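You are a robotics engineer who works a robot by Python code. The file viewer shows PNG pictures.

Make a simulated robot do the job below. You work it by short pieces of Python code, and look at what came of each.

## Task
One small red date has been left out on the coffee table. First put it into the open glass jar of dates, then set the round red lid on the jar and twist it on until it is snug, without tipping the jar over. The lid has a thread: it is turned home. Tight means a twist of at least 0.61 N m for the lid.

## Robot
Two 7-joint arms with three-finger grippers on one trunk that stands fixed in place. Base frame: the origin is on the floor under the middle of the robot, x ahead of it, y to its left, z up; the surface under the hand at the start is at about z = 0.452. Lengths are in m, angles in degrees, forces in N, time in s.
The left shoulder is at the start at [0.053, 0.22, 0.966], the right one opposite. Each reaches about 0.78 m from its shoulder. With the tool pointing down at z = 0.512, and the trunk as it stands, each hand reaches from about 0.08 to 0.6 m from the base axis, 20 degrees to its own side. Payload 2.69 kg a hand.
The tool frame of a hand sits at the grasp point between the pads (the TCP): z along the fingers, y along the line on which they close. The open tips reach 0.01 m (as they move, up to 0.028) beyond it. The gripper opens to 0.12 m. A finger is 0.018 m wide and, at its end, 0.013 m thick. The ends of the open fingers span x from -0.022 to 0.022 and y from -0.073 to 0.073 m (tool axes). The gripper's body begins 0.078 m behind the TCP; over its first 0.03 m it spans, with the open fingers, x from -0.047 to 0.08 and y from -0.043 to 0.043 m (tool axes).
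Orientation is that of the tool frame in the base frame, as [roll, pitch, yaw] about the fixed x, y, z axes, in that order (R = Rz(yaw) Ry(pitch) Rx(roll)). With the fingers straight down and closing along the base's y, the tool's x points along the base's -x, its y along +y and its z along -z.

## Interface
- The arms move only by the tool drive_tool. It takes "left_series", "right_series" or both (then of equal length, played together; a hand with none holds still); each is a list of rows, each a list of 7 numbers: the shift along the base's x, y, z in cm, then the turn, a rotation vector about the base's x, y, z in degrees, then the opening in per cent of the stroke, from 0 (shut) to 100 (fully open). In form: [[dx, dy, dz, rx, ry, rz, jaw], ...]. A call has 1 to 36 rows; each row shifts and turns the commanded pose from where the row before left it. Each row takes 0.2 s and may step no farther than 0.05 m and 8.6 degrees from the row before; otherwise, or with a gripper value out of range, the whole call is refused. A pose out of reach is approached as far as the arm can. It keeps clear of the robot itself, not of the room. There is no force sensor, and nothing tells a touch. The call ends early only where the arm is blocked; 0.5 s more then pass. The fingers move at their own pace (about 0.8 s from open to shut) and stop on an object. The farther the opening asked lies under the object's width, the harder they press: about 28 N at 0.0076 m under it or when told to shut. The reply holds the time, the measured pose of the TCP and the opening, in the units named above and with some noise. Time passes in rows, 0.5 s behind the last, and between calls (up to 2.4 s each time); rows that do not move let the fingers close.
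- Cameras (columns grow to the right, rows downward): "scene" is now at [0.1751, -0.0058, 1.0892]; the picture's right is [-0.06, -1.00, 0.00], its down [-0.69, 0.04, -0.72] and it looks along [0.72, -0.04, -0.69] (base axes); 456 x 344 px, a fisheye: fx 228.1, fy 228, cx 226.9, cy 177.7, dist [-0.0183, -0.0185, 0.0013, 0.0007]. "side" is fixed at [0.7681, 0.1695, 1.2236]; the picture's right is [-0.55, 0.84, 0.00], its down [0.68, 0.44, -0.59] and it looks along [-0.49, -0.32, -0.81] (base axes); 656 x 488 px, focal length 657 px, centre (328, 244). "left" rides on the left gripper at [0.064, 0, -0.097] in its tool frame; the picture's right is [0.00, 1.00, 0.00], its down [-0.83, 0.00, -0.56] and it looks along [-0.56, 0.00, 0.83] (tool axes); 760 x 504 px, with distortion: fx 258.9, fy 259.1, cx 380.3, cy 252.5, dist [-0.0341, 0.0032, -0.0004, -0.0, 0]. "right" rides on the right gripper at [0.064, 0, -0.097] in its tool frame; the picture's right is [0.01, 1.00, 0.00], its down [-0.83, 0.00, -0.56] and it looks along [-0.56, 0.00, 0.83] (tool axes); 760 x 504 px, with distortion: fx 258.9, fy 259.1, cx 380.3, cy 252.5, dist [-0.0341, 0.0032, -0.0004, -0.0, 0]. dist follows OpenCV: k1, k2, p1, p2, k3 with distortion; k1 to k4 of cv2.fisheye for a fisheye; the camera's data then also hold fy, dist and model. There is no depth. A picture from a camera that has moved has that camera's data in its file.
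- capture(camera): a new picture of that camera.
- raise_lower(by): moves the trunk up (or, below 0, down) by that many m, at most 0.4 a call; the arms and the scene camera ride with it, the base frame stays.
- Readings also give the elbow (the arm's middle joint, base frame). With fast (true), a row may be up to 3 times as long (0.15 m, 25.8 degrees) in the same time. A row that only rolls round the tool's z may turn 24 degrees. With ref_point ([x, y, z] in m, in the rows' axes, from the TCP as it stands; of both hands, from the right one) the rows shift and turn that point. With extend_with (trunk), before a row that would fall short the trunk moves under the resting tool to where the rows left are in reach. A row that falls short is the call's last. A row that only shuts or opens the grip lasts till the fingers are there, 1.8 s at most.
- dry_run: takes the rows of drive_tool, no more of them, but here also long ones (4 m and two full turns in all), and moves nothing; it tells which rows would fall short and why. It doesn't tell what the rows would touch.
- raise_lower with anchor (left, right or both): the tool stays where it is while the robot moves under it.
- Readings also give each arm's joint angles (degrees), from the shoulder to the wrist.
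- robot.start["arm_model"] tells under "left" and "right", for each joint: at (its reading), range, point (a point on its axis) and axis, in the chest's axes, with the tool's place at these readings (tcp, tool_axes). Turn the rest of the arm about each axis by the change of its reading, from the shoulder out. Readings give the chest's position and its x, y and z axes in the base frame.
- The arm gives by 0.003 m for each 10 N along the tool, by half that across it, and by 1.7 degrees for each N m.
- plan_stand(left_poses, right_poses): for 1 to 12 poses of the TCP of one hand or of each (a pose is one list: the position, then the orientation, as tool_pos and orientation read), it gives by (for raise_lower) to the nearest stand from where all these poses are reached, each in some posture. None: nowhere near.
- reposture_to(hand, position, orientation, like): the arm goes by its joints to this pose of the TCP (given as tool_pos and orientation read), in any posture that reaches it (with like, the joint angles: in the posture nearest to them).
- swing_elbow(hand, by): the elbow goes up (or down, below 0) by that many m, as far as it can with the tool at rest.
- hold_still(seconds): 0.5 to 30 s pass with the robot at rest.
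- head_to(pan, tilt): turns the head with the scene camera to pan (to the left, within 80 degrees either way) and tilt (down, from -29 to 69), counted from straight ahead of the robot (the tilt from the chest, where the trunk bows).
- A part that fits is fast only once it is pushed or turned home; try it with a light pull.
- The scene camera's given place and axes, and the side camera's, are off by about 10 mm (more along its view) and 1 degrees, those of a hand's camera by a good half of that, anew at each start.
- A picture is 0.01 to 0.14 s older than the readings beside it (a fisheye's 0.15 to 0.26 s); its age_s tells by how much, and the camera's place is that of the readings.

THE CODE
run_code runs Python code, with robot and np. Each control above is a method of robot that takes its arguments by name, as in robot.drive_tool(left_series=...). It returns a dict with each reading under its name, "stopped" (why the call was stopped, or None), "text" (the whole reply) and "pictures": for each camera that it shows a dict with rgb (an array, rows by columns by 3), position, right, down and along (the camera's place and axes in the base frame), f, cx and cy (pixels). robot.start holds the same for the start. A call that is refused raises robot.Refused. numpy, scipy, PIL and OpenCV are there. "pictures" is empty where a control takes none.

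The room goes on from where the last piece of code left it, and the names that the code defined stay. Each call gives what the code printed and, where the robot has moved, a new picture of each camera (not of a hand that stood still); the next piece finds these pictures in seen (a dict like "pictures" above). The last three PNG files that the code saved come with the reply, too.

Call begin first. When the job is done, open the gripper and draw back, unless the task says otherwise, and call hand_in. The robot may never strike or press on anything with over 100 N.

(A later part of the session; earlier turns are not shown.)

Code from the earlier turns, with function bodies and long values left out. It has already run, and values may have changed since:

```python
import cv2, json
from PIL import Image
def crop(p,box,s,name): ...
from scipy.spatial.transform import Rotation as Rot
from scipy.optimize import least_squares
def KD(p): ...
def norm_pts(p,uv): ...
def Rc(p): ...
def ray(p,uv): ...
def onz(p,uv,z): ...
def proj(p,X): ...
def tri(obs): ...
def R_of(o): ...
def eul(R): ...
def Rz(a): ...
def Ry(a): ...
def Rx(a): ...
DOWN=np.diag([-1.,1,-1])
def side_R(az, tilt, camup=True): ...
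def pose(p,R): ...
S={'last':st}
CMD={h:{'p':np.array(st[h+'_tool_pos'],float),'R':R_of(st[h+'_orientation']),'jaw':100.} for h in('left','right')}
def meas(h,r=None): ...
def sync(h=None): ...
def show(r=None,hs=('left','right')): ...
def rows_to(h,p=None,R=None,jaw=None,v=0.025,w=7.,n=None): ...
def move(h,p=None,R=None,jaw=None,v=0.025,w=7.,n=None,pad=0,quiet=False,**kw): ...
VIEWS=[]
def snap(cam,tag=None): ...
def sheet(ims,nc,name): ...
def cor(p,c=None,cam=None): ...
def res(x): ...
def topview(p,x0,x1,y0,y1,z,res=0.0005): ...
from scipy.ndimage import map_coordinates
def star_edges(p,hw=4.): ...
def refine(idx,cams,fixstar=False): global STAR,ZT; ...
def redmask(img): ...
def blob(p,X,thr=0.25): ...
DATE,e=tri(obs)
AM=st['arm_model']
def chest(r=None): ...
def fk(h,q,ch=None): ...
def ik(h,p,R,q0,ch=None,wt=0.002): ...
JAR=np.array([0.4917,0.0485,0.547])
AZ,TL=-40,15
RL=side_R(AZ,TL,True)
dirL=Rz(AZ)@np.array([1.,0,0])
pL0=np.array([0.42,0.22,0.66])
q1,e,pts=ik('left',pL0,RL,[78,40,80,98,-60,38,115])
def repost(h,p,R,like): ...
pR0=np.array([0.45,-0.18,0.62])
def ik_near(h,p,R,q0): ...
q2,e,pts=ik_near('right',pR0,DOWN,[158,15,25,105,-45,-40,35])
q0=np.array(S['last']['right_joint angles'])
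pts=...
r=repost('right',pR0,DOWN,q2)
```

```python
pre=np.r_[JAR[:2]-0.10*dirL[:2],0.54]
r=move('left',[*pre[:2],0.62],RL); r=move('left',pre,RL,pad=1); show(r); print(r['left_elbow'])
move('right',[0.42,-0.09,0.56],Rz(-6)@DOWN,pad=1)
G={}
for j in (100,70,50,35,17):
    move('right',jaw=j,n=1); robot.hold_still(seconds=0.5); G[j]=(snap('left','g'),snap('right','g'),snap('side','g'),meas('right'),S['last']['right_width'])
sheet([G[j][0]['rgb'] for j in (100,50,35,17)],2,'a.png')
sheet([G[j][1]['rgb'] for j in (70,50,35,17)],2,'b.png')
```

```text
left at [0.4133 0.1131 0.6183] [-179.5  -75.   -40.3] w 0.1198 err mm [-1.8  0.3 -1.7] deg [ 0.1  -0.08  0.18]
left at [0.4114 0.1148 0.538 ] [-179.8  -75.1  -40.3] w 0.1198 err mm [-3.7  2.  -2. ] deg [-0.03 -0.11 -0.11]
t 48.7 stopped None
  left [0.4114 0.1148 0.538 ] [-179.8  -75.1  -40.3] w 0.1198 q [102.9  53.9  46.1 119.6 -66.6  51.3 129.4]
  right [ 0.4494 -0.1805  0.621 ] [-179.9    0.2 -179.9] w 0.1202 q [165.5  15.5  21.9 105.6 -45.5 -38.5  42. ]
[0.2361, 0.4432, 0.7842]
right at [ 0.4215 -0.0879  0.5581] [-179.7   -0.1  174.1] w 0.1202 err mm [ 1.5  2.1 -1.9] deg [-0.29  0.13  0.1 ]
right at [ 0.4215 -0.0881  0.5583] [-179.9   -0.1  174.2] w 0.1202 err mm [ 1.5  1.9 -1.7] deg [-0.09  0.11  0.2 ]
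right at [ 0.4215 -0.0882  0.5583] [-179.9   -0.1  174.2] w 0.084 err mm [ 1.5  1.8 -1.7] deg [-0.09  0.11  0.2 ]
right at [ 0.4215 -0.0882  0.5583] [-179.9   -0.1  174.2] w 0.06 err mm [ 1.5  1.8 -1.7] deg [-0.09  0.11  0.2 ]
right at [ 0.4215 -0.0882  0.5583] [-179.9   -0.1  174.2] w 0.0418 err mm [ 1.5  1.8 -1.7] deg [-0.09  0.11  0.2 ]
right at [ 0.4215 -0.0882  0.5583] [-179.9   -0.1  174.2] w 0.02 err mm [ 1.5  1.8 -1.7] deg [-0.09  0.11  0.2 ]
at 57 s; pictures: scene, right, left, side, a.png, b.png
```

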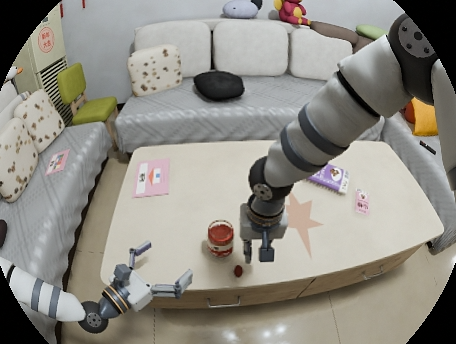

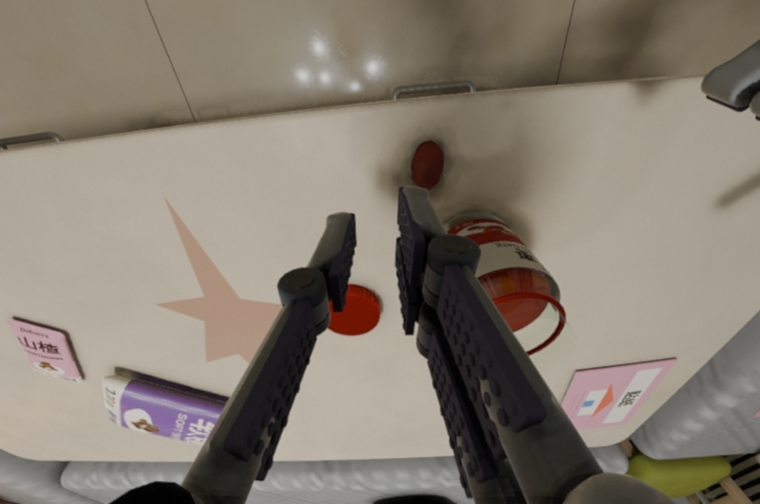

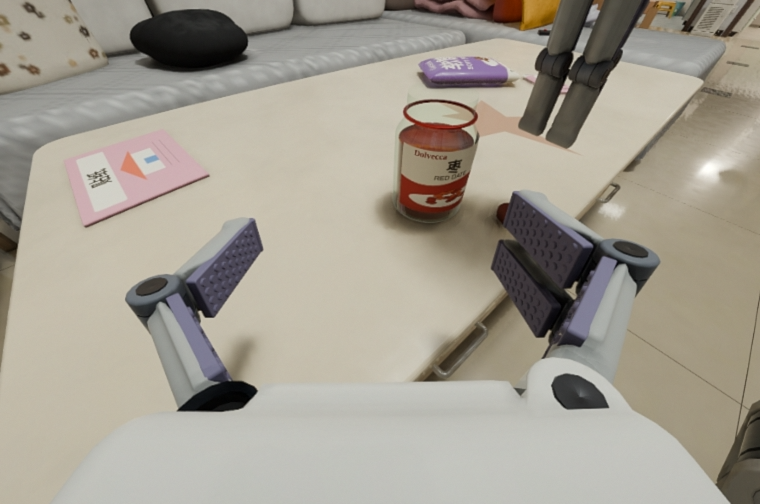

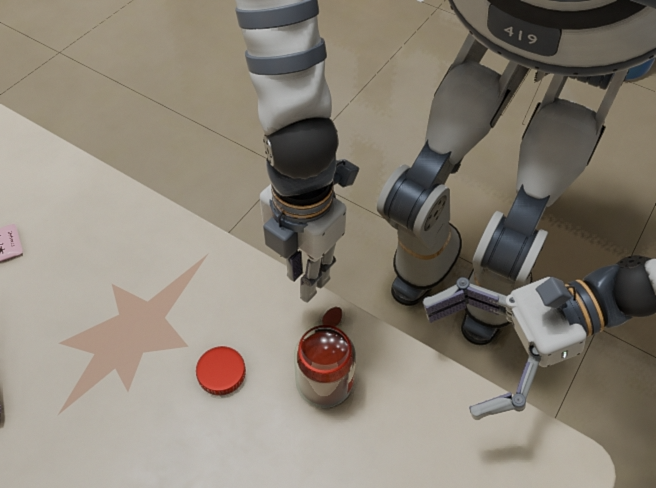

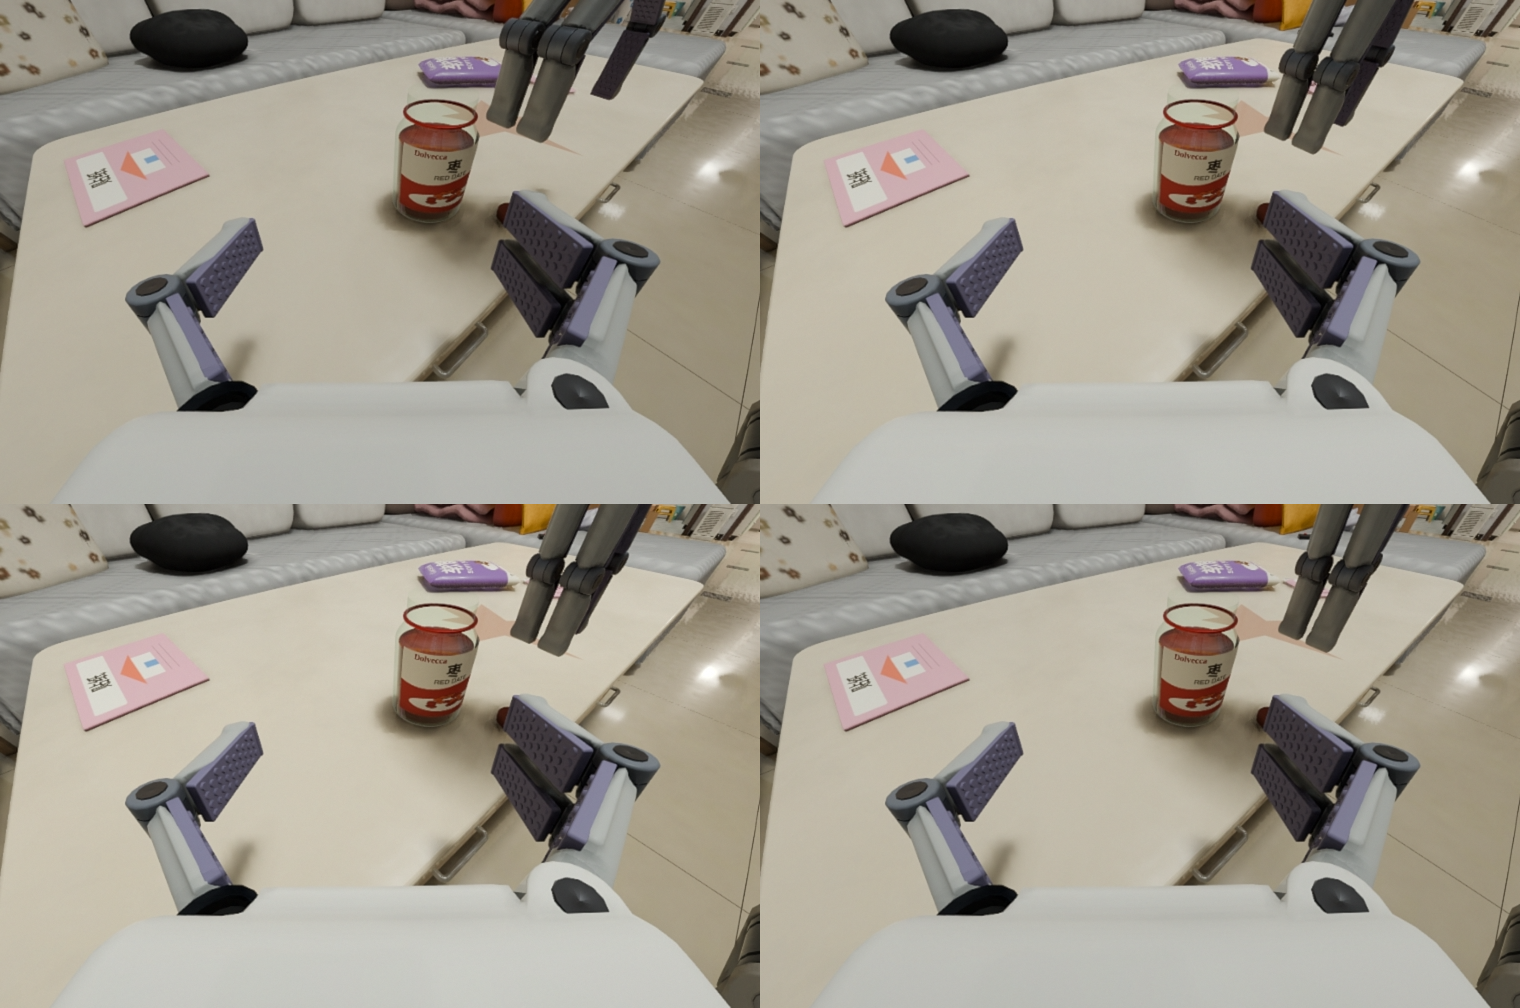

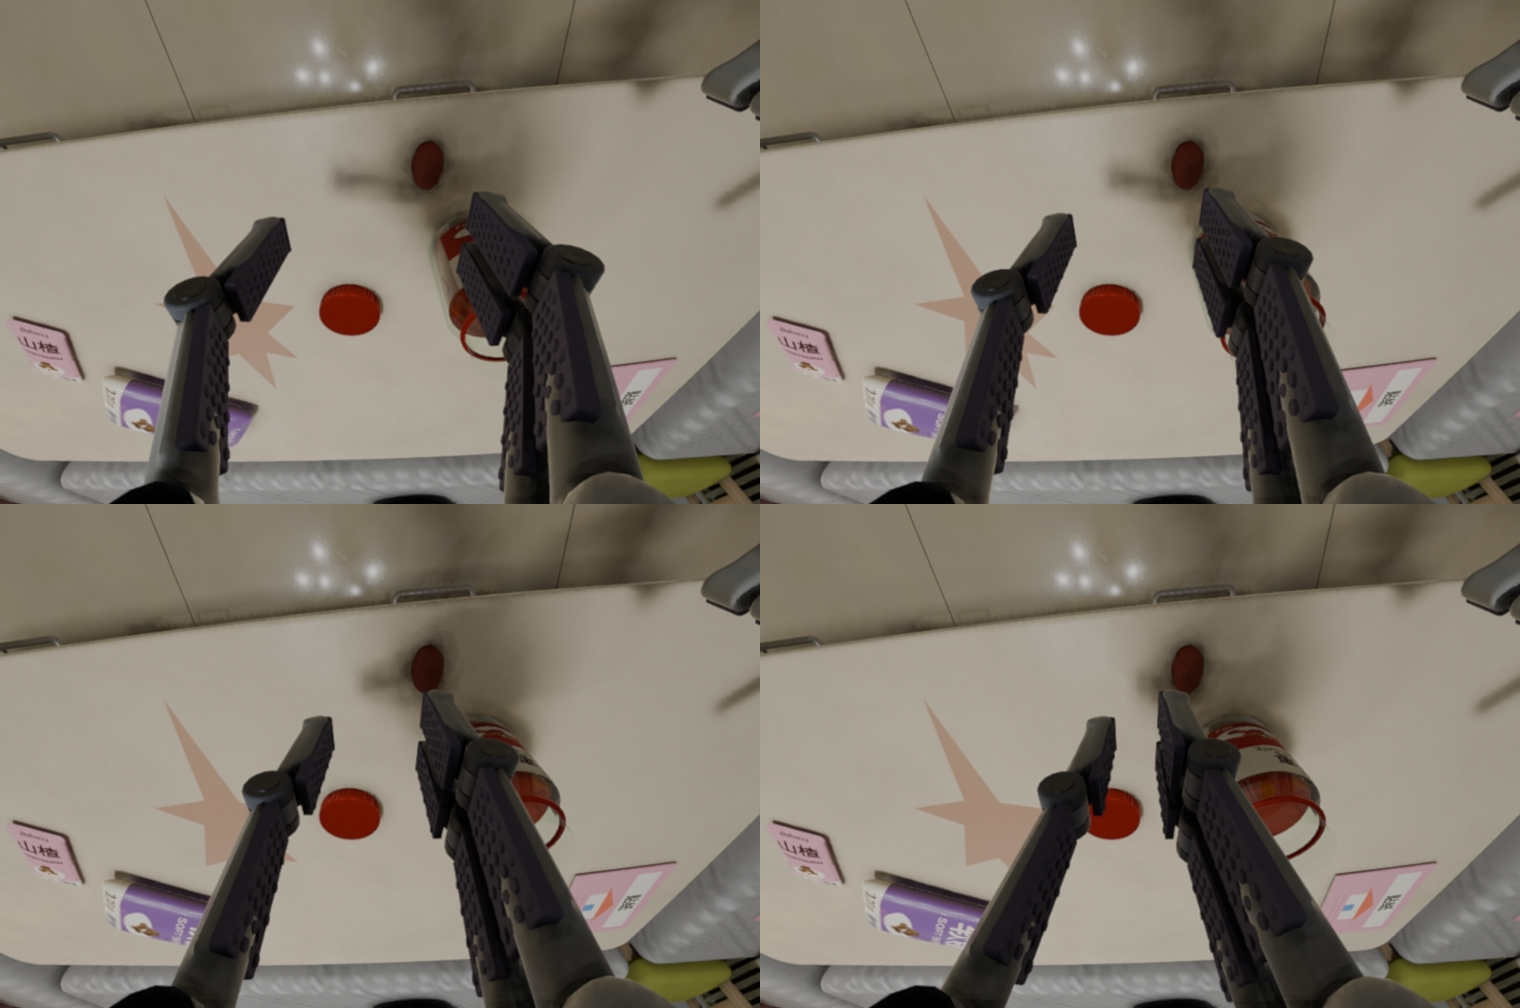

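```python
pl,pr,ps=G[17][:3]
sheet([topview(cor(p),0.38,0.58,-0.17,0.10,0.547,0.0005) for p in (VIEWS[2],ps,pl,pr)],2,'a.png')
crop(pl,(370,70,520,240),6,'b.png')
for nm,X in (('date',DATE),):
    b=blob(pr,X); print(nm,onz(cor(pr),b[1],X[2]))
```

```text
date [[ 0.4101 -0.0537  0.4628]]
at 57 s; pictures: a.png, b.png
```

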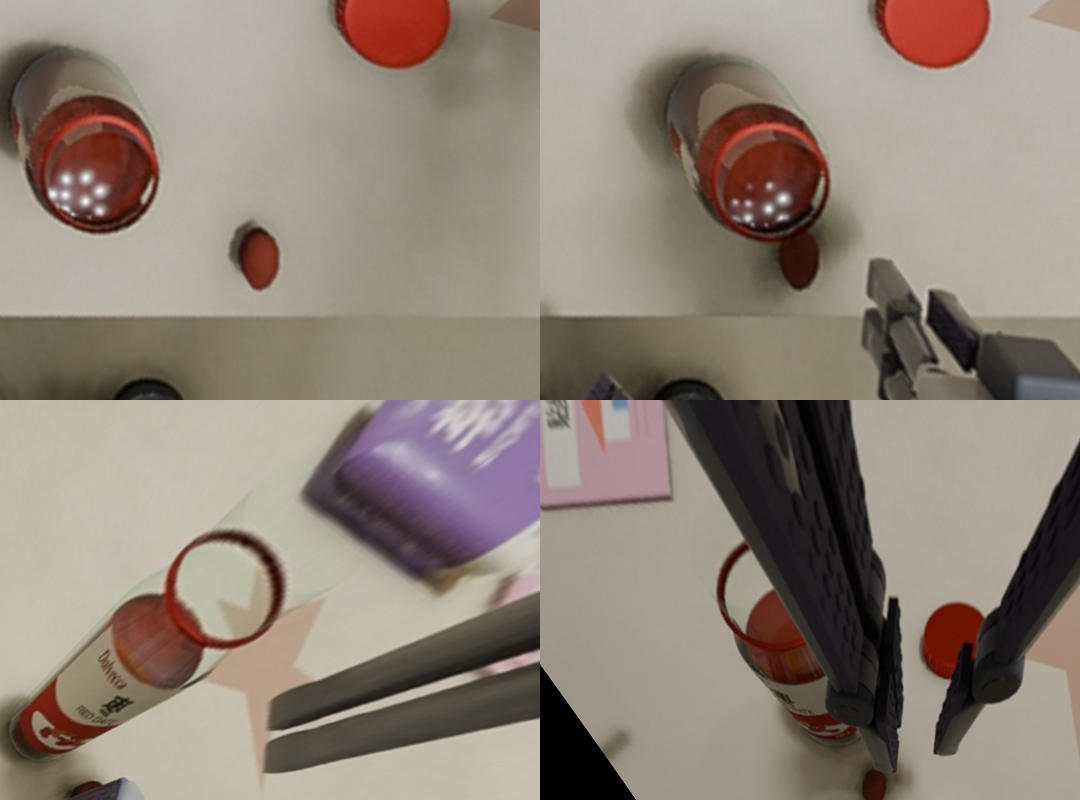

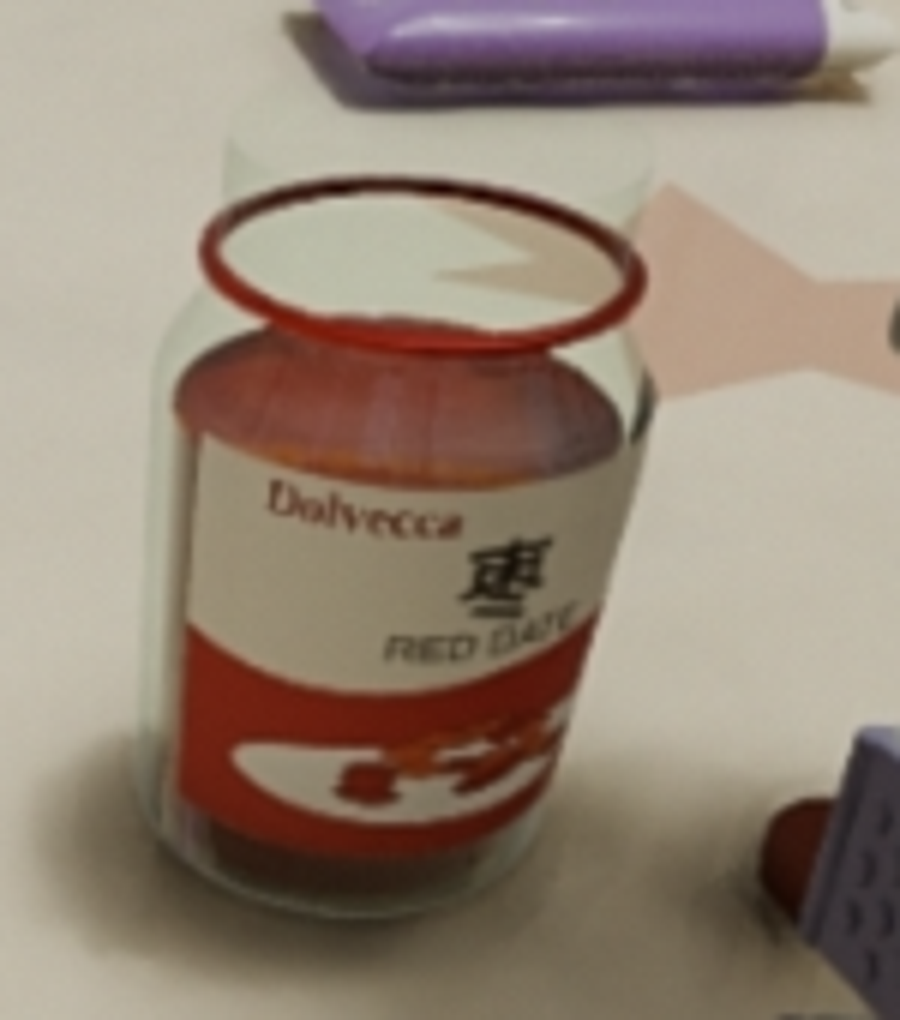

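```python
JAR0=np.array([0.492,0.049]); JAR=np.array([0.489,-0.0155,0.547])
move('right',[0.42,-0.10,0.63],DOWN,jaw=100)
move('right',[0.45,-0.06,0.63],DOWN,pad=1)
AZ,TL=-48,15
RL=side_R(AZ,TL,True); dirL=Rz(AZ)@np.array([1.,0,0])
for pp in (np.r_[JAR[:2],0.498],np.r_[0.49,0.02,0.498]):
    print(ik_near('left',pp,RL,S['last']['left_joint angles'])[0].round(0))
pre=np.r_[JAR[:2]-0.08*dirL[:2],0.52]
r=move('left',pre,RL,v=0.015,pad=2); show(r)
def snapN(cam,n=4,tag=None):
    ps=[snap(cam,tag) for _ in range(n)]; del VIEWS[-n:]
    p=dict(ps[-1]); p['rgbf']=np.mean([q['rgb'].astype(float) for q in ps],0); p['rgb']=p['rgbf'].round().astype(np.uint8)
    p['position']=np.mean([q['position'] for q in ps],0); VIEWS.append(p); return p
pl=snapN('left'); pr=snapN('right'); ps=snapN('side')
def vview(p,C,w,z0,z1,res=0.0002):
    # vertical plane through C facing the camera
    q=cor(p); d=np.r_[C[:2]-q['position'][:2],0]; d/=np.linalg.norm(d); e=np.array([d[1],-d[0],0])
    ss=np.arange(-w,w,res); zs=np.arange(z1,z0,-res); Z,Sx=np.meshgrid(zs,ss,indexing='ij')
    X=np.r_[C[:2],0]+Sx.ravel()[:,None]*e+Z.ravel()[:,None]*np.array([0,0,1.])
    uv=proj(q,X).reshape(*Z.shape,2).astype(np.float32)
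    im=cv2.remap(p['rgb'],uv[...,0],uv[...,1],cv2.INTER_CUBIC)
    for z in np.arange(np.ceil(z0*100)/100,z1,0.01):
        y=int(round((z1-z)/res)); cv2.line(im,(0,y),(14,y),(0,0,255),1); cv2.putText(im,'%.2f'%z,(16,y+4),0,0.4,(0,0,255),1)
    for s_ in np.arange(-np.floor(w*100)/100,w,0.01):
        x=int(round((s_+w)/res)); cv2.line(im,(x,0),(x,20 if abs(s_)<1e-6 else 10),(0,0,255),1)
    return im
im=vview(pl,JAR,0.055,0.44,0.59)
f=im.astype(float); g=np.clip(128+25*((f[...,1]-f[...,0])/(f[...,1]+1)*170+6),0,255).astype(np.uint8)
sheet([im,np.dstack([g]*3)],2,'a.png')
sheet([topview(cor(p),0.435,0.545,-0.07,0.04,0.547,0.00025) for p in (ps,pl,pr)],3,'b.png')
```

```text
right at [ 0.4177 -0.0969  0.6302] [179.9   0.1 179.9] w 0.1197 err mm [-2.3  3.1  0.2] deg [ 0.1 -0.1 -0.1]
right at [ 0.4491 -0.0594  0.6297] [180.    0.  179.9] w 0.1197 err mm [-0.9  0.6 -0.3] deg [ 0.  -0.  -0.1]
[100.  27.  55.  93. -60.  42. 136.]
[101.  32.  53.  94. -66.  41. 142.]
left at [0.4357 0.0439 0.5196] [179.3 -75.2 -47.4] w 0.1198 err mm [ 0.2 -0.1 -0.4] deg [-0.27 -0.   -0.08]
t 60.8 stopped None
  left [0.4357 0.0439 0.5196] [179.3 -75.2 -47.4] w 0.1198 q [102.4  40.8  49.5 109.2 -65.3  46.  133.1]
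  right [ 0.4489 -0.0598  0.63  ] [179.9   0.2 179.9] w 0.1197 q [163.4  -0.6  32.   97.6 -37.5 -42.   51.4]
at 61 s; pictures: scene, right, left, side, a.png, b.png
```

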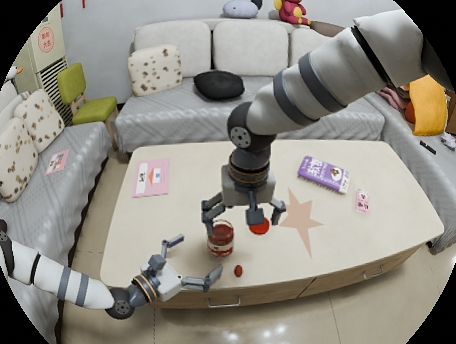

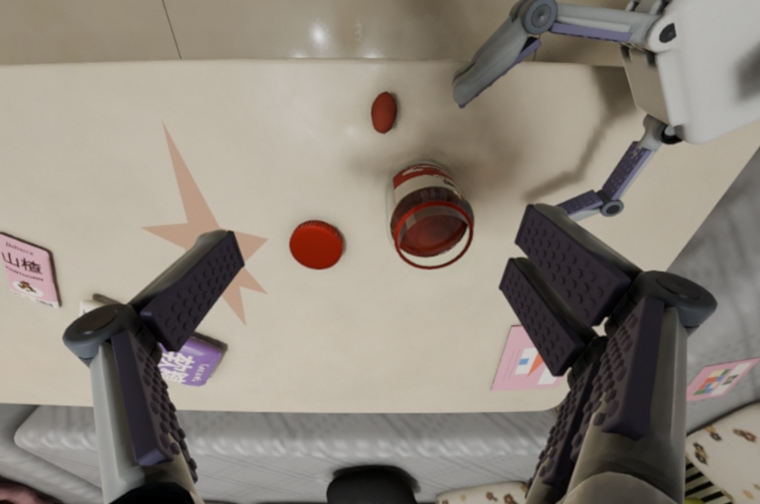

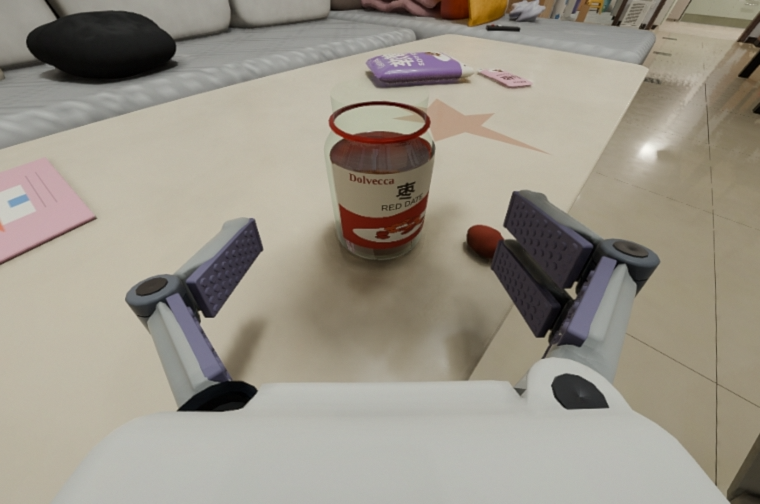

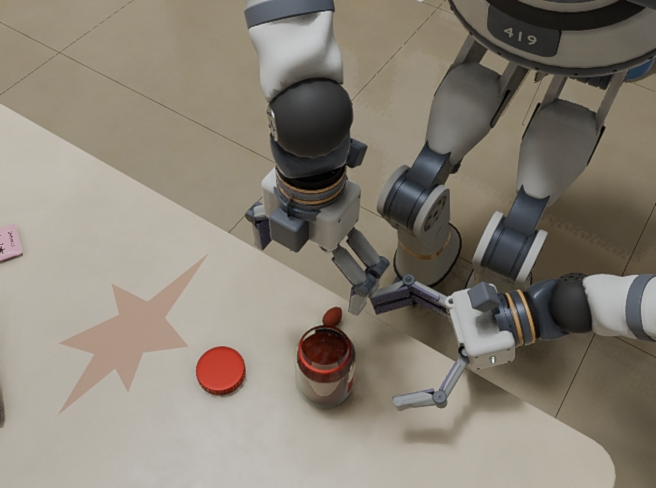

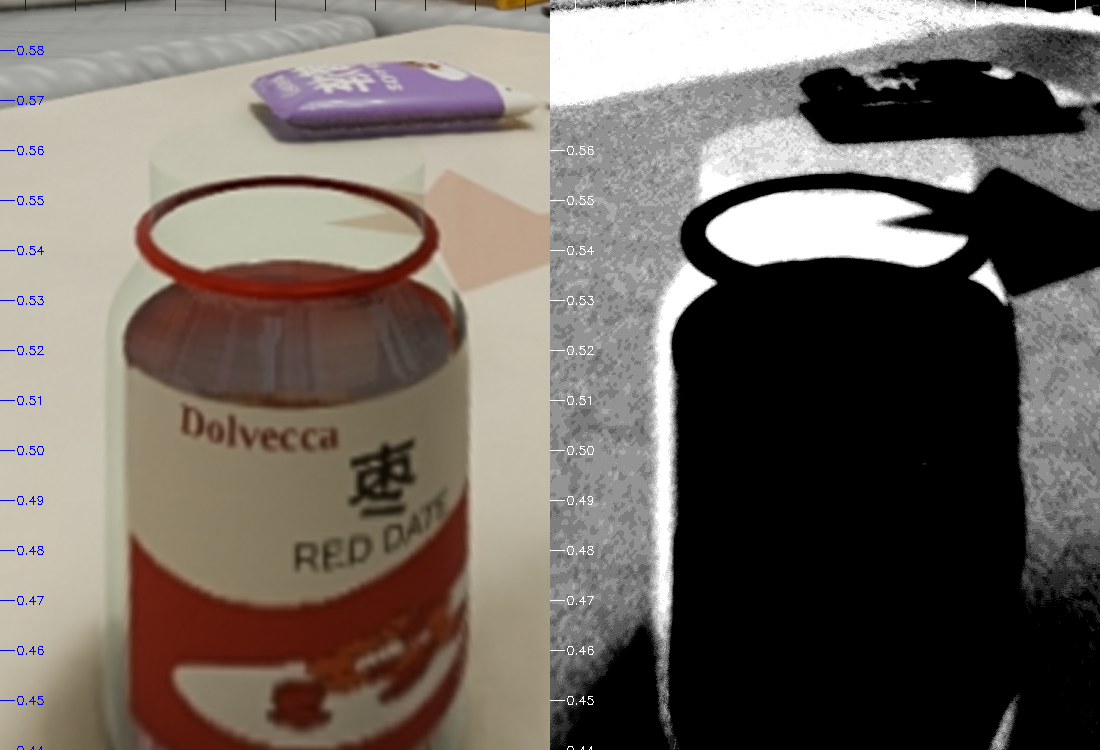

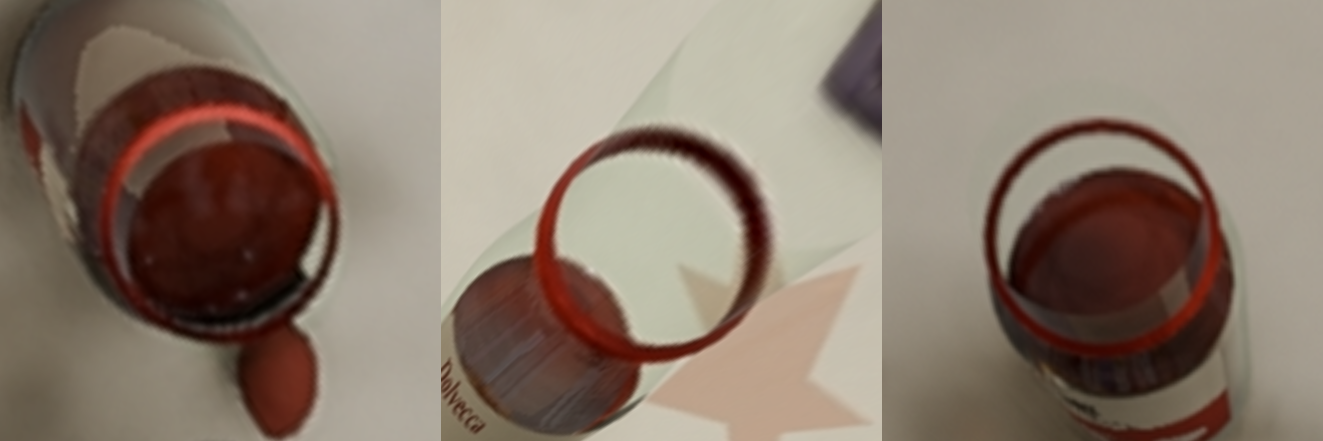

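```python
def ring_pts(p,C,r,hw=4,n=72):
    q=cor(p); f=p['rgb'].astype(float); G_=f[...,1]; RM=redmask(p['rgb']); out=[]; H,W=G_.shape
    for a in np.linspace(0,2*np.pi,n,endpoint=False):
        uv=proj(q,[C+r*np.array([np.cos(b),np.sin(b),0]) for b in (a,a+0.01)])
        if not(hw+2<uv[0,0]<W-hw-2 and hw+2<uv[0,1]<H-hw-2): continue
        d=uv[1]-uv[0]; d/=np.linalg.norm(d); nn=np.array([-d[1],d[0]]); s_=np.linspace(-hw,hw,41); pp=uv[0]+s_[:,None]*nn
        g=map_coordinates(G_,[pp[:,1],pp[:,0]],order=1); rm=map_coordinates(RM,[pp[:,1],pp[:,0]],order=1)
        if min(g[0],g[-1])<70 or max(rm[0],rm[-1])>0.15 or rm.max()<0.15: continue
        base=np.linspace(g[0],g[-1],41); w=np.clip(1-g/base-0.1,0,None)
        if w.max()<0.25: continue
        out.append(uv[0]+nn*(w@s_/w.sum()))
    return np.array(out)
def fit_ring(ps_,C,r=0.0287,fixr=False,fixz=False,hws=None,verbose=True):
    for it in range(3):
        D=[]
        for p in ps_:
            dist=np.linalg.norm(cor(p)['position']-C); hw=max(3.,0.0045*p['f']/dist*(1.6 if it==0 else 1))
            u=ring_pts(p,C,r,hw)
            if len(u)>3: D.append((cor(p),u))
        th=np.linspace(0,2*np.pi,720,endpoint=False)
        def f(x):
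            out=[]
            for q,u in D:
                c=proj(q,np.c_[x[0]+x[3]*np.cos(th),x[1]+x[3]*np.sin(th),np.full(720,x[2])])
                i=np.argmin(((u[:,None]-c[None])**2).sum(2),1); t=c[(i+1)%720]-c[i-1]; t/=np.linalg.norm(t,axis=1,keepdims=True)
                e=u-c[i]; out.append(e[:,0]*t[:,1]-e[:,1]*t[:,0])
            if fixr: out.append([(x[3]-r)*1e5])
            if fixz: out.append([(x[2]-C[2])*1e5])
            return np.concatenate(out)
        s=least_squares(f,np.r_[C,r],loss='soft_l1',f_scale=0.5,x_scale=0.001,diff_step=1e-5); C=s.x[:3]; r=s.x[3]
    if verbose: print('ring',C,round(r,5),'n',[len(u) for _,u in D],'rms',s.fun.std().round(2))
    return C,r
JAR,RR=fit_ring([pl,pr,ps,G[17][0],G[100][1]],np.array([0.4895,-0.017,0.5435]))
C0,_=fit_ring([VIEWS[i] for i in (6,11,12,13,16)],np.array([0.492,0.049,0.5435]))
# lid: silhouette of a cylinder
def sil_pts(p,X):
    b=blob(p,X,0.3)
    if b is None: return None
    m,c=b; g=redmask(p['rgb']); f=p['rgb'][...,1].astype(float)
    cs,_=cv2.findContours(m.astype(np.uint8),cv2.RETR_EXTERNAL,cv2.CHAIN_APPROX_NONE); u=max(cs,key=len)[:,0].astype(float); out=[]
    for pt in u[::2]:
        d=pt-c; d/=np.linalg.norm(d); s_=np.linspace(-3,4,29); pp=pt+s_[:,None]*d; v=map_coordinates(f,[pp[:,1],pp[:,0]],order=1)
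        if v[-1]-v[0]<40: continue
        k=np.argmax(v>(v[0]+v[-1])/2); out.append(pp[k-1]+(pp[k]-pp[k-1])*((v[0]+v[-1])/2-v[k-1])/(v[k]-v[k-1]))
    return np.array(out)
def hull_res(q,u,pts3):
    c=proj(q,pts3).astype(np.float32); h=cv2.convexHull(c)[:,0].astype(float); e=np.roll(h,-1,0)-h; nn=np.c_[e[:,1],-e[:,0]]; nn/=np.linalg.norm(nn,axis=1,keepdims=True)
    nn*=np.sign(((h-h.mean(0))*nn).sum(1))[:,None]
    return (np.einsum('ijk,jk->ij',u[:,None]-h[None],nn)).max(1)
LID=np.array([0.549,-0.128,0.465]); D=[]
for i in (4,5,6,7,8,9,10,11,13,14,15,16):
    u=sil_pts(VIEWS[i],LID)
    if u is not None: D.append((cor(VIEWS[i]),u))
th=np.linspace(0,2*np.pi,90,endpoint=False)
def cyl(x,z0,z1): return np.r_[np.c_[x[0]+x[2]*np.cos(th),x[1]+x[2]*np.sin(th),np.full(90,z0)],np.c_[x[0]+x[2]*np.cos(th),x[1]+x[2]*np.sin(th),np.full(90,z1)]]
s=least_squares(lambda x:np.concatenate([hull_res(q,u,cyl(x,x[3],x[4])) for q,u in D]),[0.549,-0.128,0.03,0.453,0.467],loss='soft_l1',f_scale=0.5,x_scale=0.001,diff_step=1e-4)
print('lid',s.x,s.fun.std())
crop(VIEWS[7],(350,165,460,270),8,'a.png')
```

```text
ring [ 0.4871 -0.0162  0.5449] 0.02801 n [53, 30, 5, 55, 27] rms 0.78
ring [0.4919 0.0498 0.543 ] 0.02865 n [45, 23, 23, 17, 22] rms 0.66
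lid [ 0.549  -0.1298  0.0303  0.4529  0.4652] 0.6113644875821603
at 61 s; pictures: a.png
```

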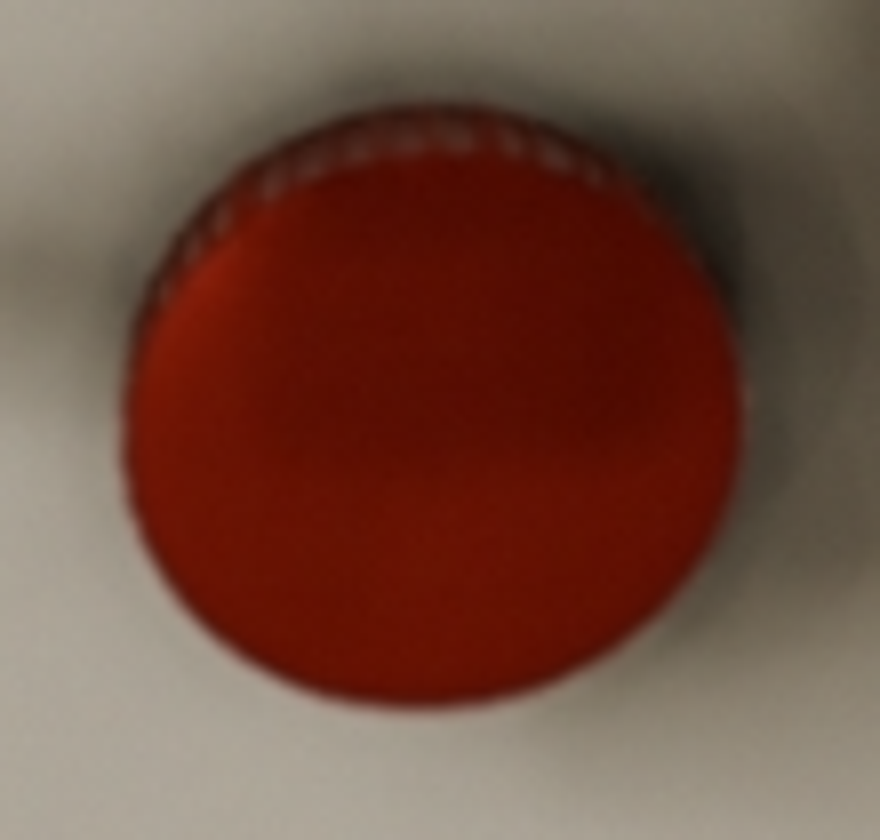

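```python
def trim(h,p,R=None,tol=0.0006,tolr=0.25,it=3):
    # closed-loop: bring the measured pose onto (p,R), in free air only
    p=np.array(p,float); R=CMD[h]['R'] if R is None else R
    for k in range(it):
        mp,mR=meas(h); e=p-mp; er=Rot.from_matrix(R@mR.T).as_rotvec(degrees=True)
        if np.abs(e).max()<tol and np.abs(er).max()<tolr: break
        if np.abs(e).max()>0.008: print('big error',e); break
        move(h,CMD[h]['p']+e*0.9,Rot.from_rotvec(er*0.8,degrees=True).as_matrix()@CMD[h]['R'],n=1,pad=1,quiet=True)
    mp,mR=meas(h); print(h,'trimmed',mp,'err',((mp-p)*1000).round(1),Rot.from_matrix(mR@R.T).as_rotvec(degrees=True).round(2))
JAR=np.array([0.4877,-0.0163,0.544])
gp=np.r_[JAR[:2]-0.004*dirL[:2],0.500]
move('left',gp-0.07*dirL+[0,0,0.005],RL,jaw=79,v=0.01,pad=2)
trim('left',gp-0.07*dirL+[0,0,0.005],RL)
pl=snapN('left',2); C,_=fit_ring([pl],JAR,0.0285,fixr=True)
mp,mR=meas('left'); print('jar in tool',(C-mp)@mR)
if abs(((C-mp)@mR)[1])<0.004:
    move('left',CMD['left']['p']+0.07*dirL-[0,0,0.005],v=0.008,pad=1); trim('left',gp,RL)
    pl=snapN('left',2); C,_=fit_ring([pl],JAR,0.0285,fixr=True); mp,mR=meas('left'); print('jar in tool',(C-mp)@mR)
```

```text
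left at [0.4384 0.0371 0.5045] [-179.9  -75.2  -48.1] w 0.0947 err mm [ 0.2 -1.6 -0.5] deg [-0.13 -0.15 -0.  ]
left trimmed [0.4386 0.0388 0.5046] err [ 0.4  0.1 -0.4] [ 0.03 -0.04 -0.01]
ring [ 0.4904 -0.0185  0.5431] 0.0285 n [54] rms 0.32
jar in tool [ 0.0572 -0.0002  0.0646]
left at [ 0.4832 -0.012   0.5003] [-180.   -75.1  -48.2] w 0.0947 err mm [-1.6 -0.1 -0.2] deg [-0.18 -0.19 -0.2 ]
left trimmed [ 0.4858 -0.0139  0.4998] err [ 0.8 -0.6 -0.2] [ 0.02 -0.02  0.4 ]
ring [ 0.4893 -0.0182  0.5443] 0.0285 n [52] rms 0.35
jar in tool [ 0.0444  0.0003 -0.0062]
at 66 s; pictures: scene, left, side
```

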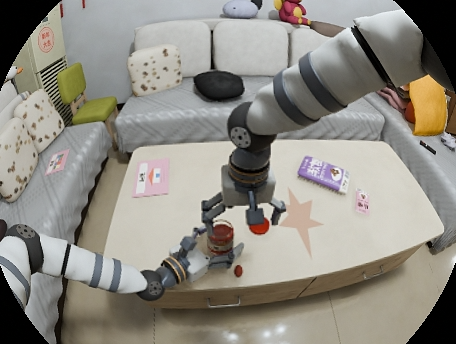

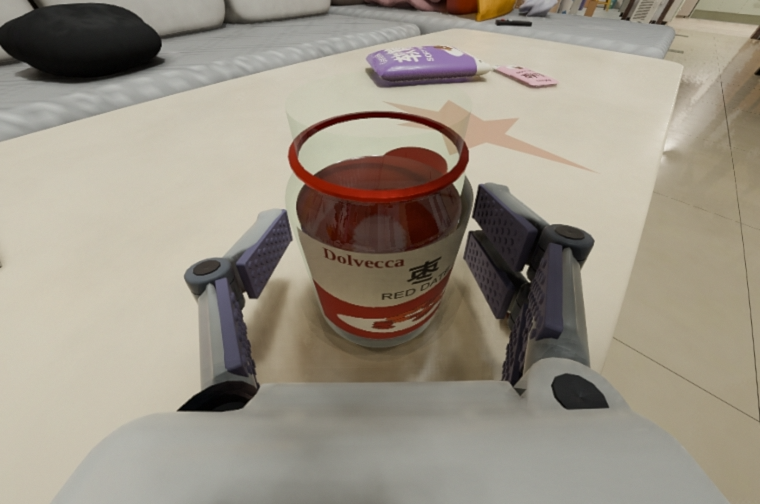

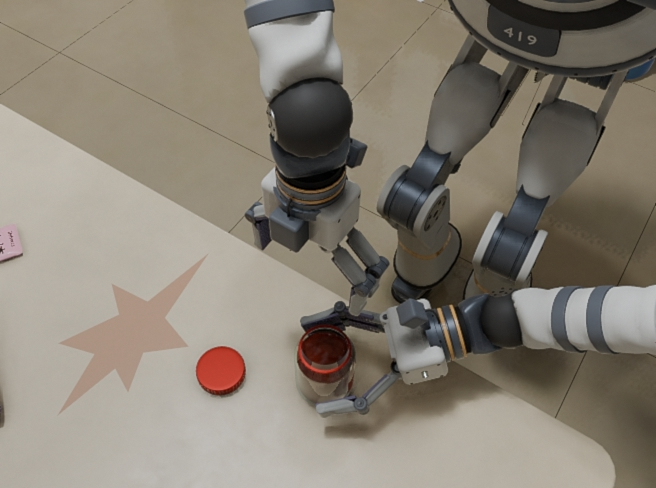

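```python
move('left',jaw=66,n=1); move('left',jaw=60,n=1); move('left',jaw=56,n=1); move('left',jaw=45,n=1,pad=2)
pl=snapN('left',2); C,_=fit_ring([pl],JAR,0.0285,fixr=True); mp,mR=meas('left'); print('jar in tool',(C-mp)@mR)
```

```text
left at [ 0.4859 -0.0139  0.4999] [-179.7  -75.1  -47.8] w 0.0788 err mm [ 0.  -0.9 -0.2] deg [-0.1  -0.05  0.26]
left at [ 0.486  -0.0138  0.4999] [-179.7  -75.   -47.8] w 0.0721 err mm [ 0.1 -0.8 -0.2] deg [-0.02  0.02  0.26]
left at [ 0.486  -0.0138  0.4999] [-179.7  -75.1  -47.8] w 0.0705 err mm [ 0.1 -0.8 -0.2] deg [-0.1  -0.05  0.26]
left at [ 0.486  -0.0138  0.4999] [-179.7  -75.1  -47.8] w 0.0705 err mm [ 0.1 -0.8 -0.2] deg [-0.1  -0.05  0.26]
ring [ 0.489  -0.0187  0.5442] 0.0285 n [53] rms 0.33
jar in tool [ 0.0442  0.001  -0.0059]
at 69 s; pictures: scene, left, side
```

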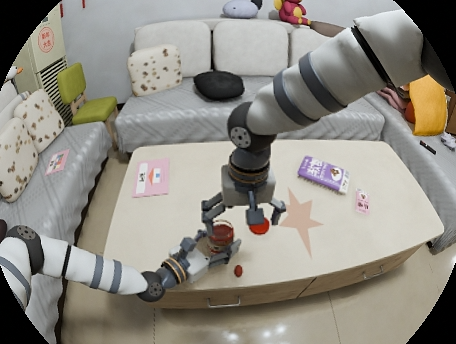

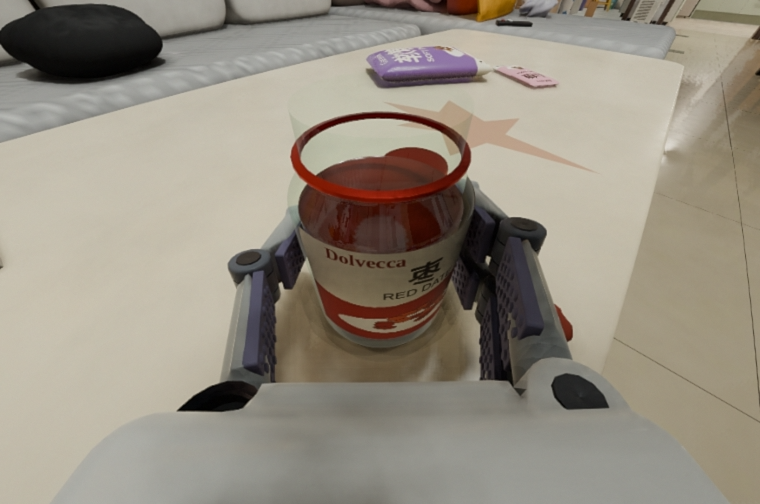

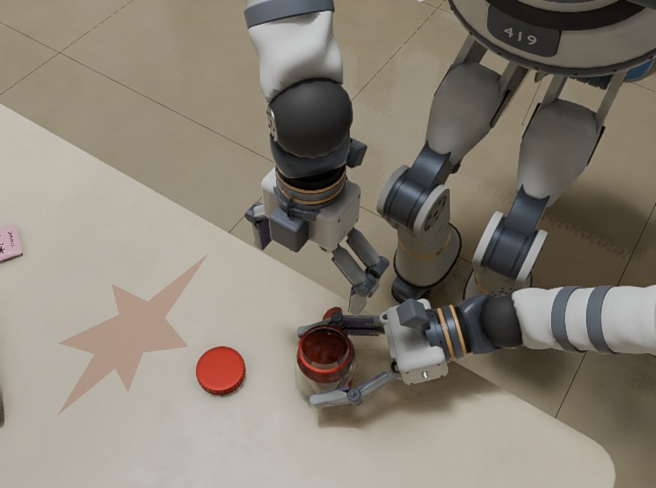

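```python
c0=CMD['left']['p'].copy(); m0,_=meas('left')
move('left',c0+[0,0,0.006],v=0.003)
move('left',c0+[0.002,0.037,0.006],v=0.006)
move('left',c0+[0.002,0.037,0.002],v=0.002)
move('left',c0+[0.002,0.037,-0.0008],v=0.0015,pad=2)
pl=snapN('left',2); C,_=fit_ring([pl],JAR+[0.003,0.036,0],0.0285,fixr=True); mp,mR=meas('left'); print('jar in tool',(C-mp)@mR, mp-m0)
JARL=C
move('right',[0.4104,-0.0537,0.60],Rz(-6)@DOWN,jaw=35,pad=1)
```

```text
left at [ 0.4847 -0.015   0.5046] [-179.8  -75.   -47.7] w 0.0705 err mm [-1.2 -2.  -1.5] deg [-0.04  0.04  0.27]
left at [0.4873 0.0229 0.505 ] [-179.9  -75.   -47.8] w 0.0705 err mm [-0.6 -1.1 -1.1] deg [-0.06  0.06  0.07]
left at [0.4884 0.0237 0.5017] [-179.9  -75.1  -47.6] w 0.0705 err mm [ 0.5 -0.3 -0.4] deg [-0.13 -0.01  0.27]
left at [0.4885 0.0231 0.4979] [-179.8  -75.1  -47.8] w 0.0705 err mm [ 0.6 -0.9 -1.4] deg [-0.11 -0.03  0.17]
ring [0.4927 0.0179 0.5435] 0.0285 n [37] rms 0.27
jar in tool [ 0.0458  0.0004 -0.0053] [ 0.0025  0.0369 -0.002 ]
right at [ 0.41   -0.0542  0.5987] [179.9   0.1 174.2] w 0.0424 err mm [-0.4 -0.5 -1.3] deg [ 0.09 -0.11  0.2 ]
at 75 s; pictures: scene, right, left, side
```

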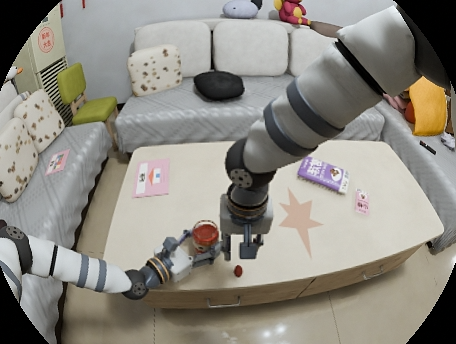

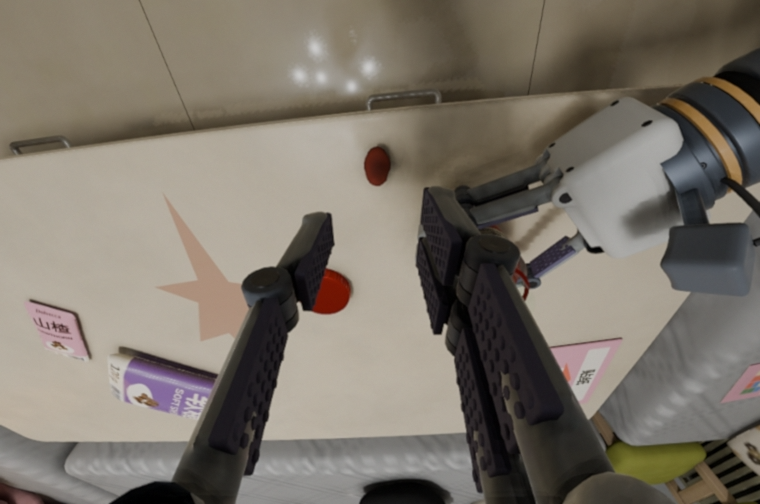

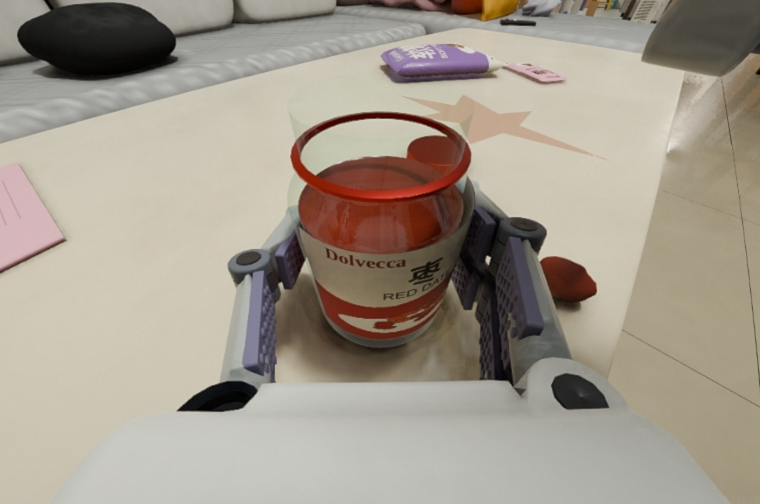

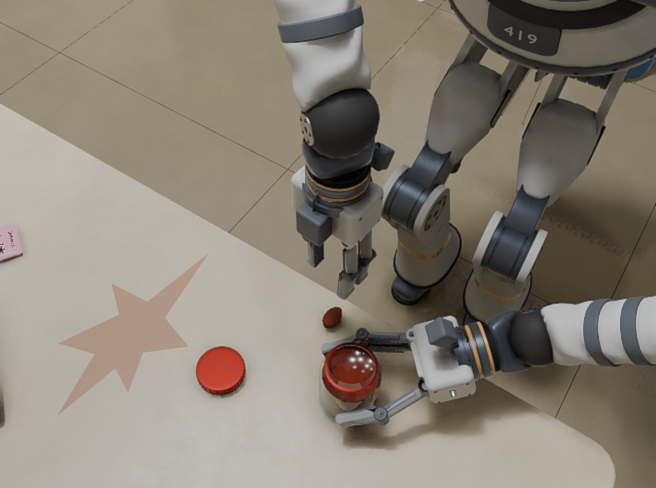

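```python
def cam_in_tool(p):
    q=cor(p); h=p['cam']; mp,mR=meas(h,p['read']); r=dict(q)
    r['position']=(q['position']-mp)@mR
    for k in('right','down','along'): r[k]=q[k]@mR
    return r
for j,uv in ((100,(528,205)),(70,(474,193)),(50,(443,189)),(35,(424,187)),(17,(400,187))):
    q=cam_in_tool(G[j][1]); d=ray(q,uv)[0]; X=q['position']+d*(0.022-q['position'][0])/d[0]; print(j,G[j][4],X)
# from the left camera: lowest tip point of the near finger
ims=[]
for j in (100,50,35,17):
    mp,mR=G[j][3]; w=G[j][4]; im=G[j][0]['rgb'].copy(); im=cv2.resize(im[60:180,470:630],None,fx=5,fy=5,interpolation=cv2.INTER_CUBIC)
    for z,c in ((0.01,(255,0,0)),(0.02,(0,255,0)),(0.028,(0,0,255))):
        X=mp+np.array([[0.022,w/2+0.011,z],[-0.022,w/2+0.011,z]])@mR.T; u=(proj(cor(G[j][0]),X)-[470,60]+0.5)*5
        cv2.line(im,tuple(u[0].astype(int)),tuple(u[1].astype(int)),c,1)
    ims.append(im)
sheet(ims,2,'a.png')
```

```text
100 0.1202 [0.022  0.0598 0.0099]
70 0.084 [0.022  0.0418 0.0226]
50 0.06 [0.022  0.0291 0.0272]
35 0.0418 [0.022  0.0208 0.0296]
17 0.02 [0.022  0.0097 0.0293]
at 75 s; pictures: a.png
```

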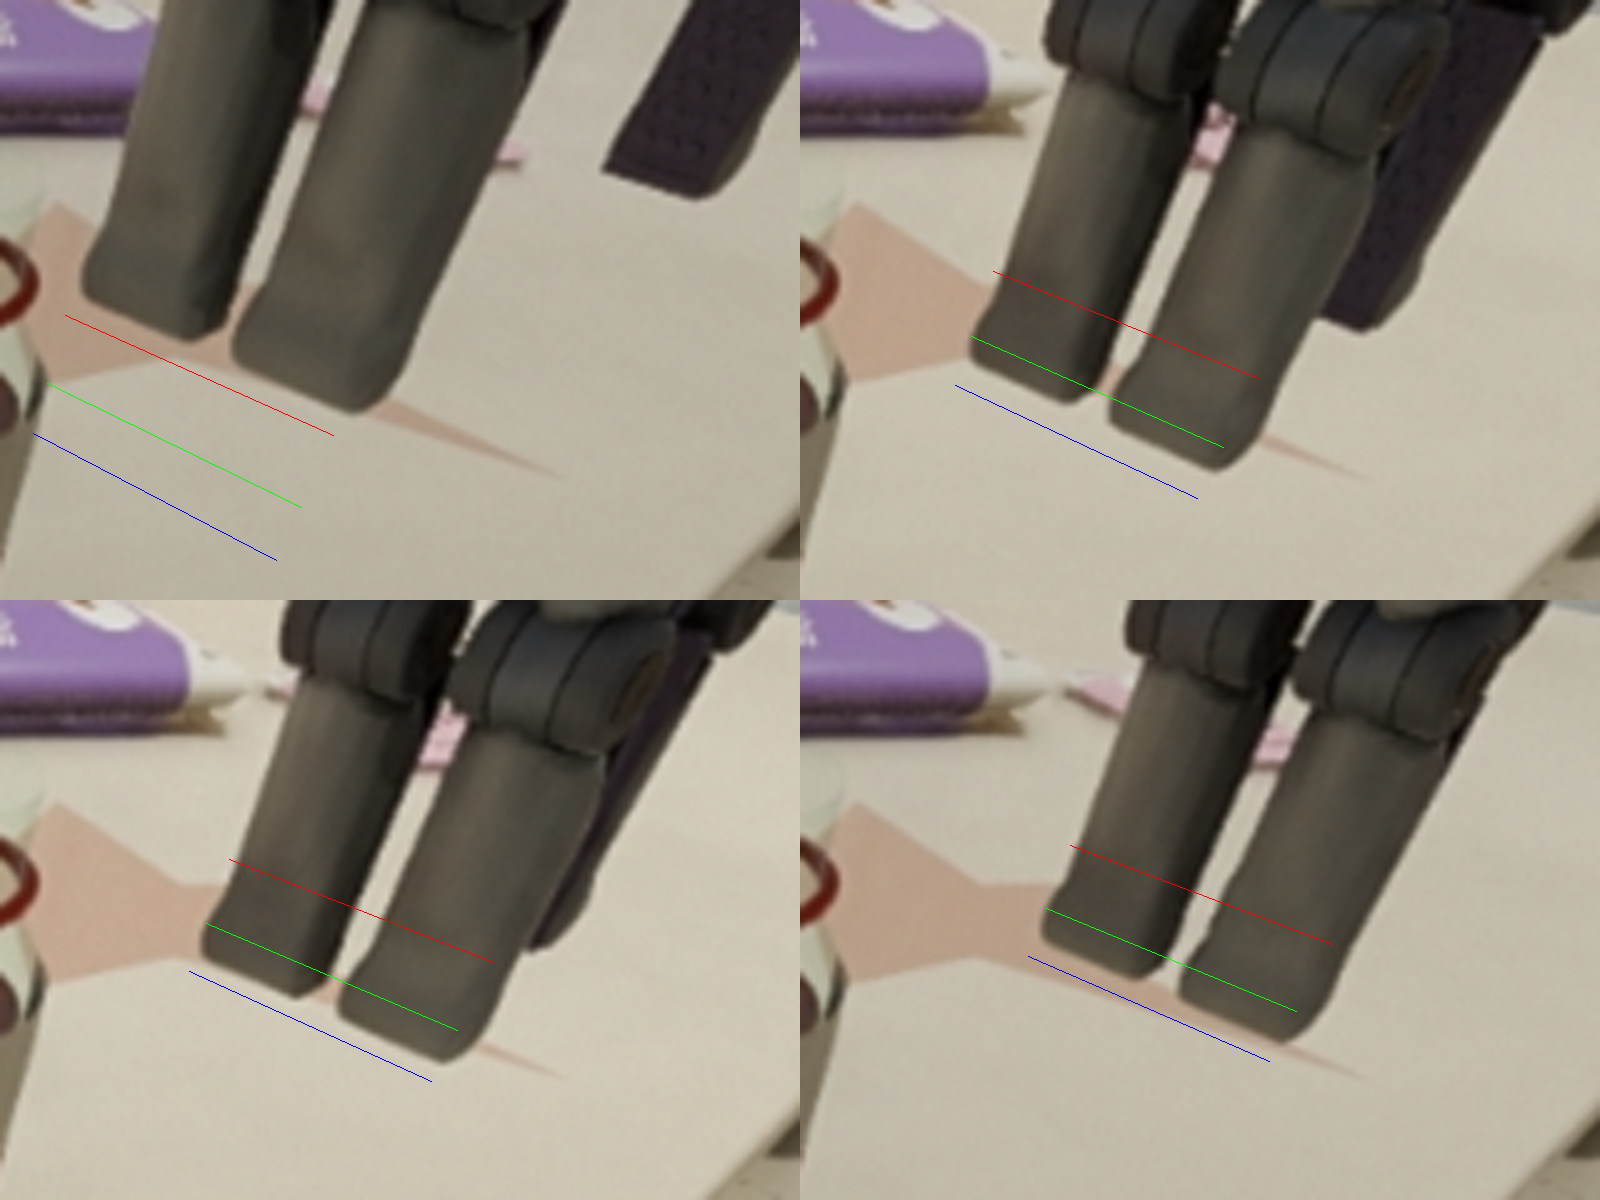

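```python
RD=Rz(-6)@DOWN
move('right',[0.4104,-0.0537,0.515],RD,v=0.015,pad=1); trim('right',[0.4104,-0.0537,0.515],RD)
pr=snapN('right',2); b=blob(pr,DATE); X=onz(cor(pr),b[1],0.463)[0]; print(X); mp,mR=meas('right'); print('date in tool',(X-mp)@mR)
Image.fromarray(topview(cor(pr),0.375,0.445,-0.089,-0.019,0.463,0.0001)).save('a.png')
```

```text
right at [ 0.4103 -0.0532  0.5149] [179.9   0.1 174.2] w 0.0424 err mm [-0.1  0.5 -0.1] deg [ 0.09 -0.11  0.2 ]
right trimmed [ 0.4103 -0.0532  0.5149] err [-0.1  0.5 -0.1] [ 0.09 -0.11  0.2 ]
[ 0.4086 -0.0533  0.463 ]
date in tool [ 0.0017 -0.0003  0.0519]
at 77 s; pictures: scene, right, side, a.png
```

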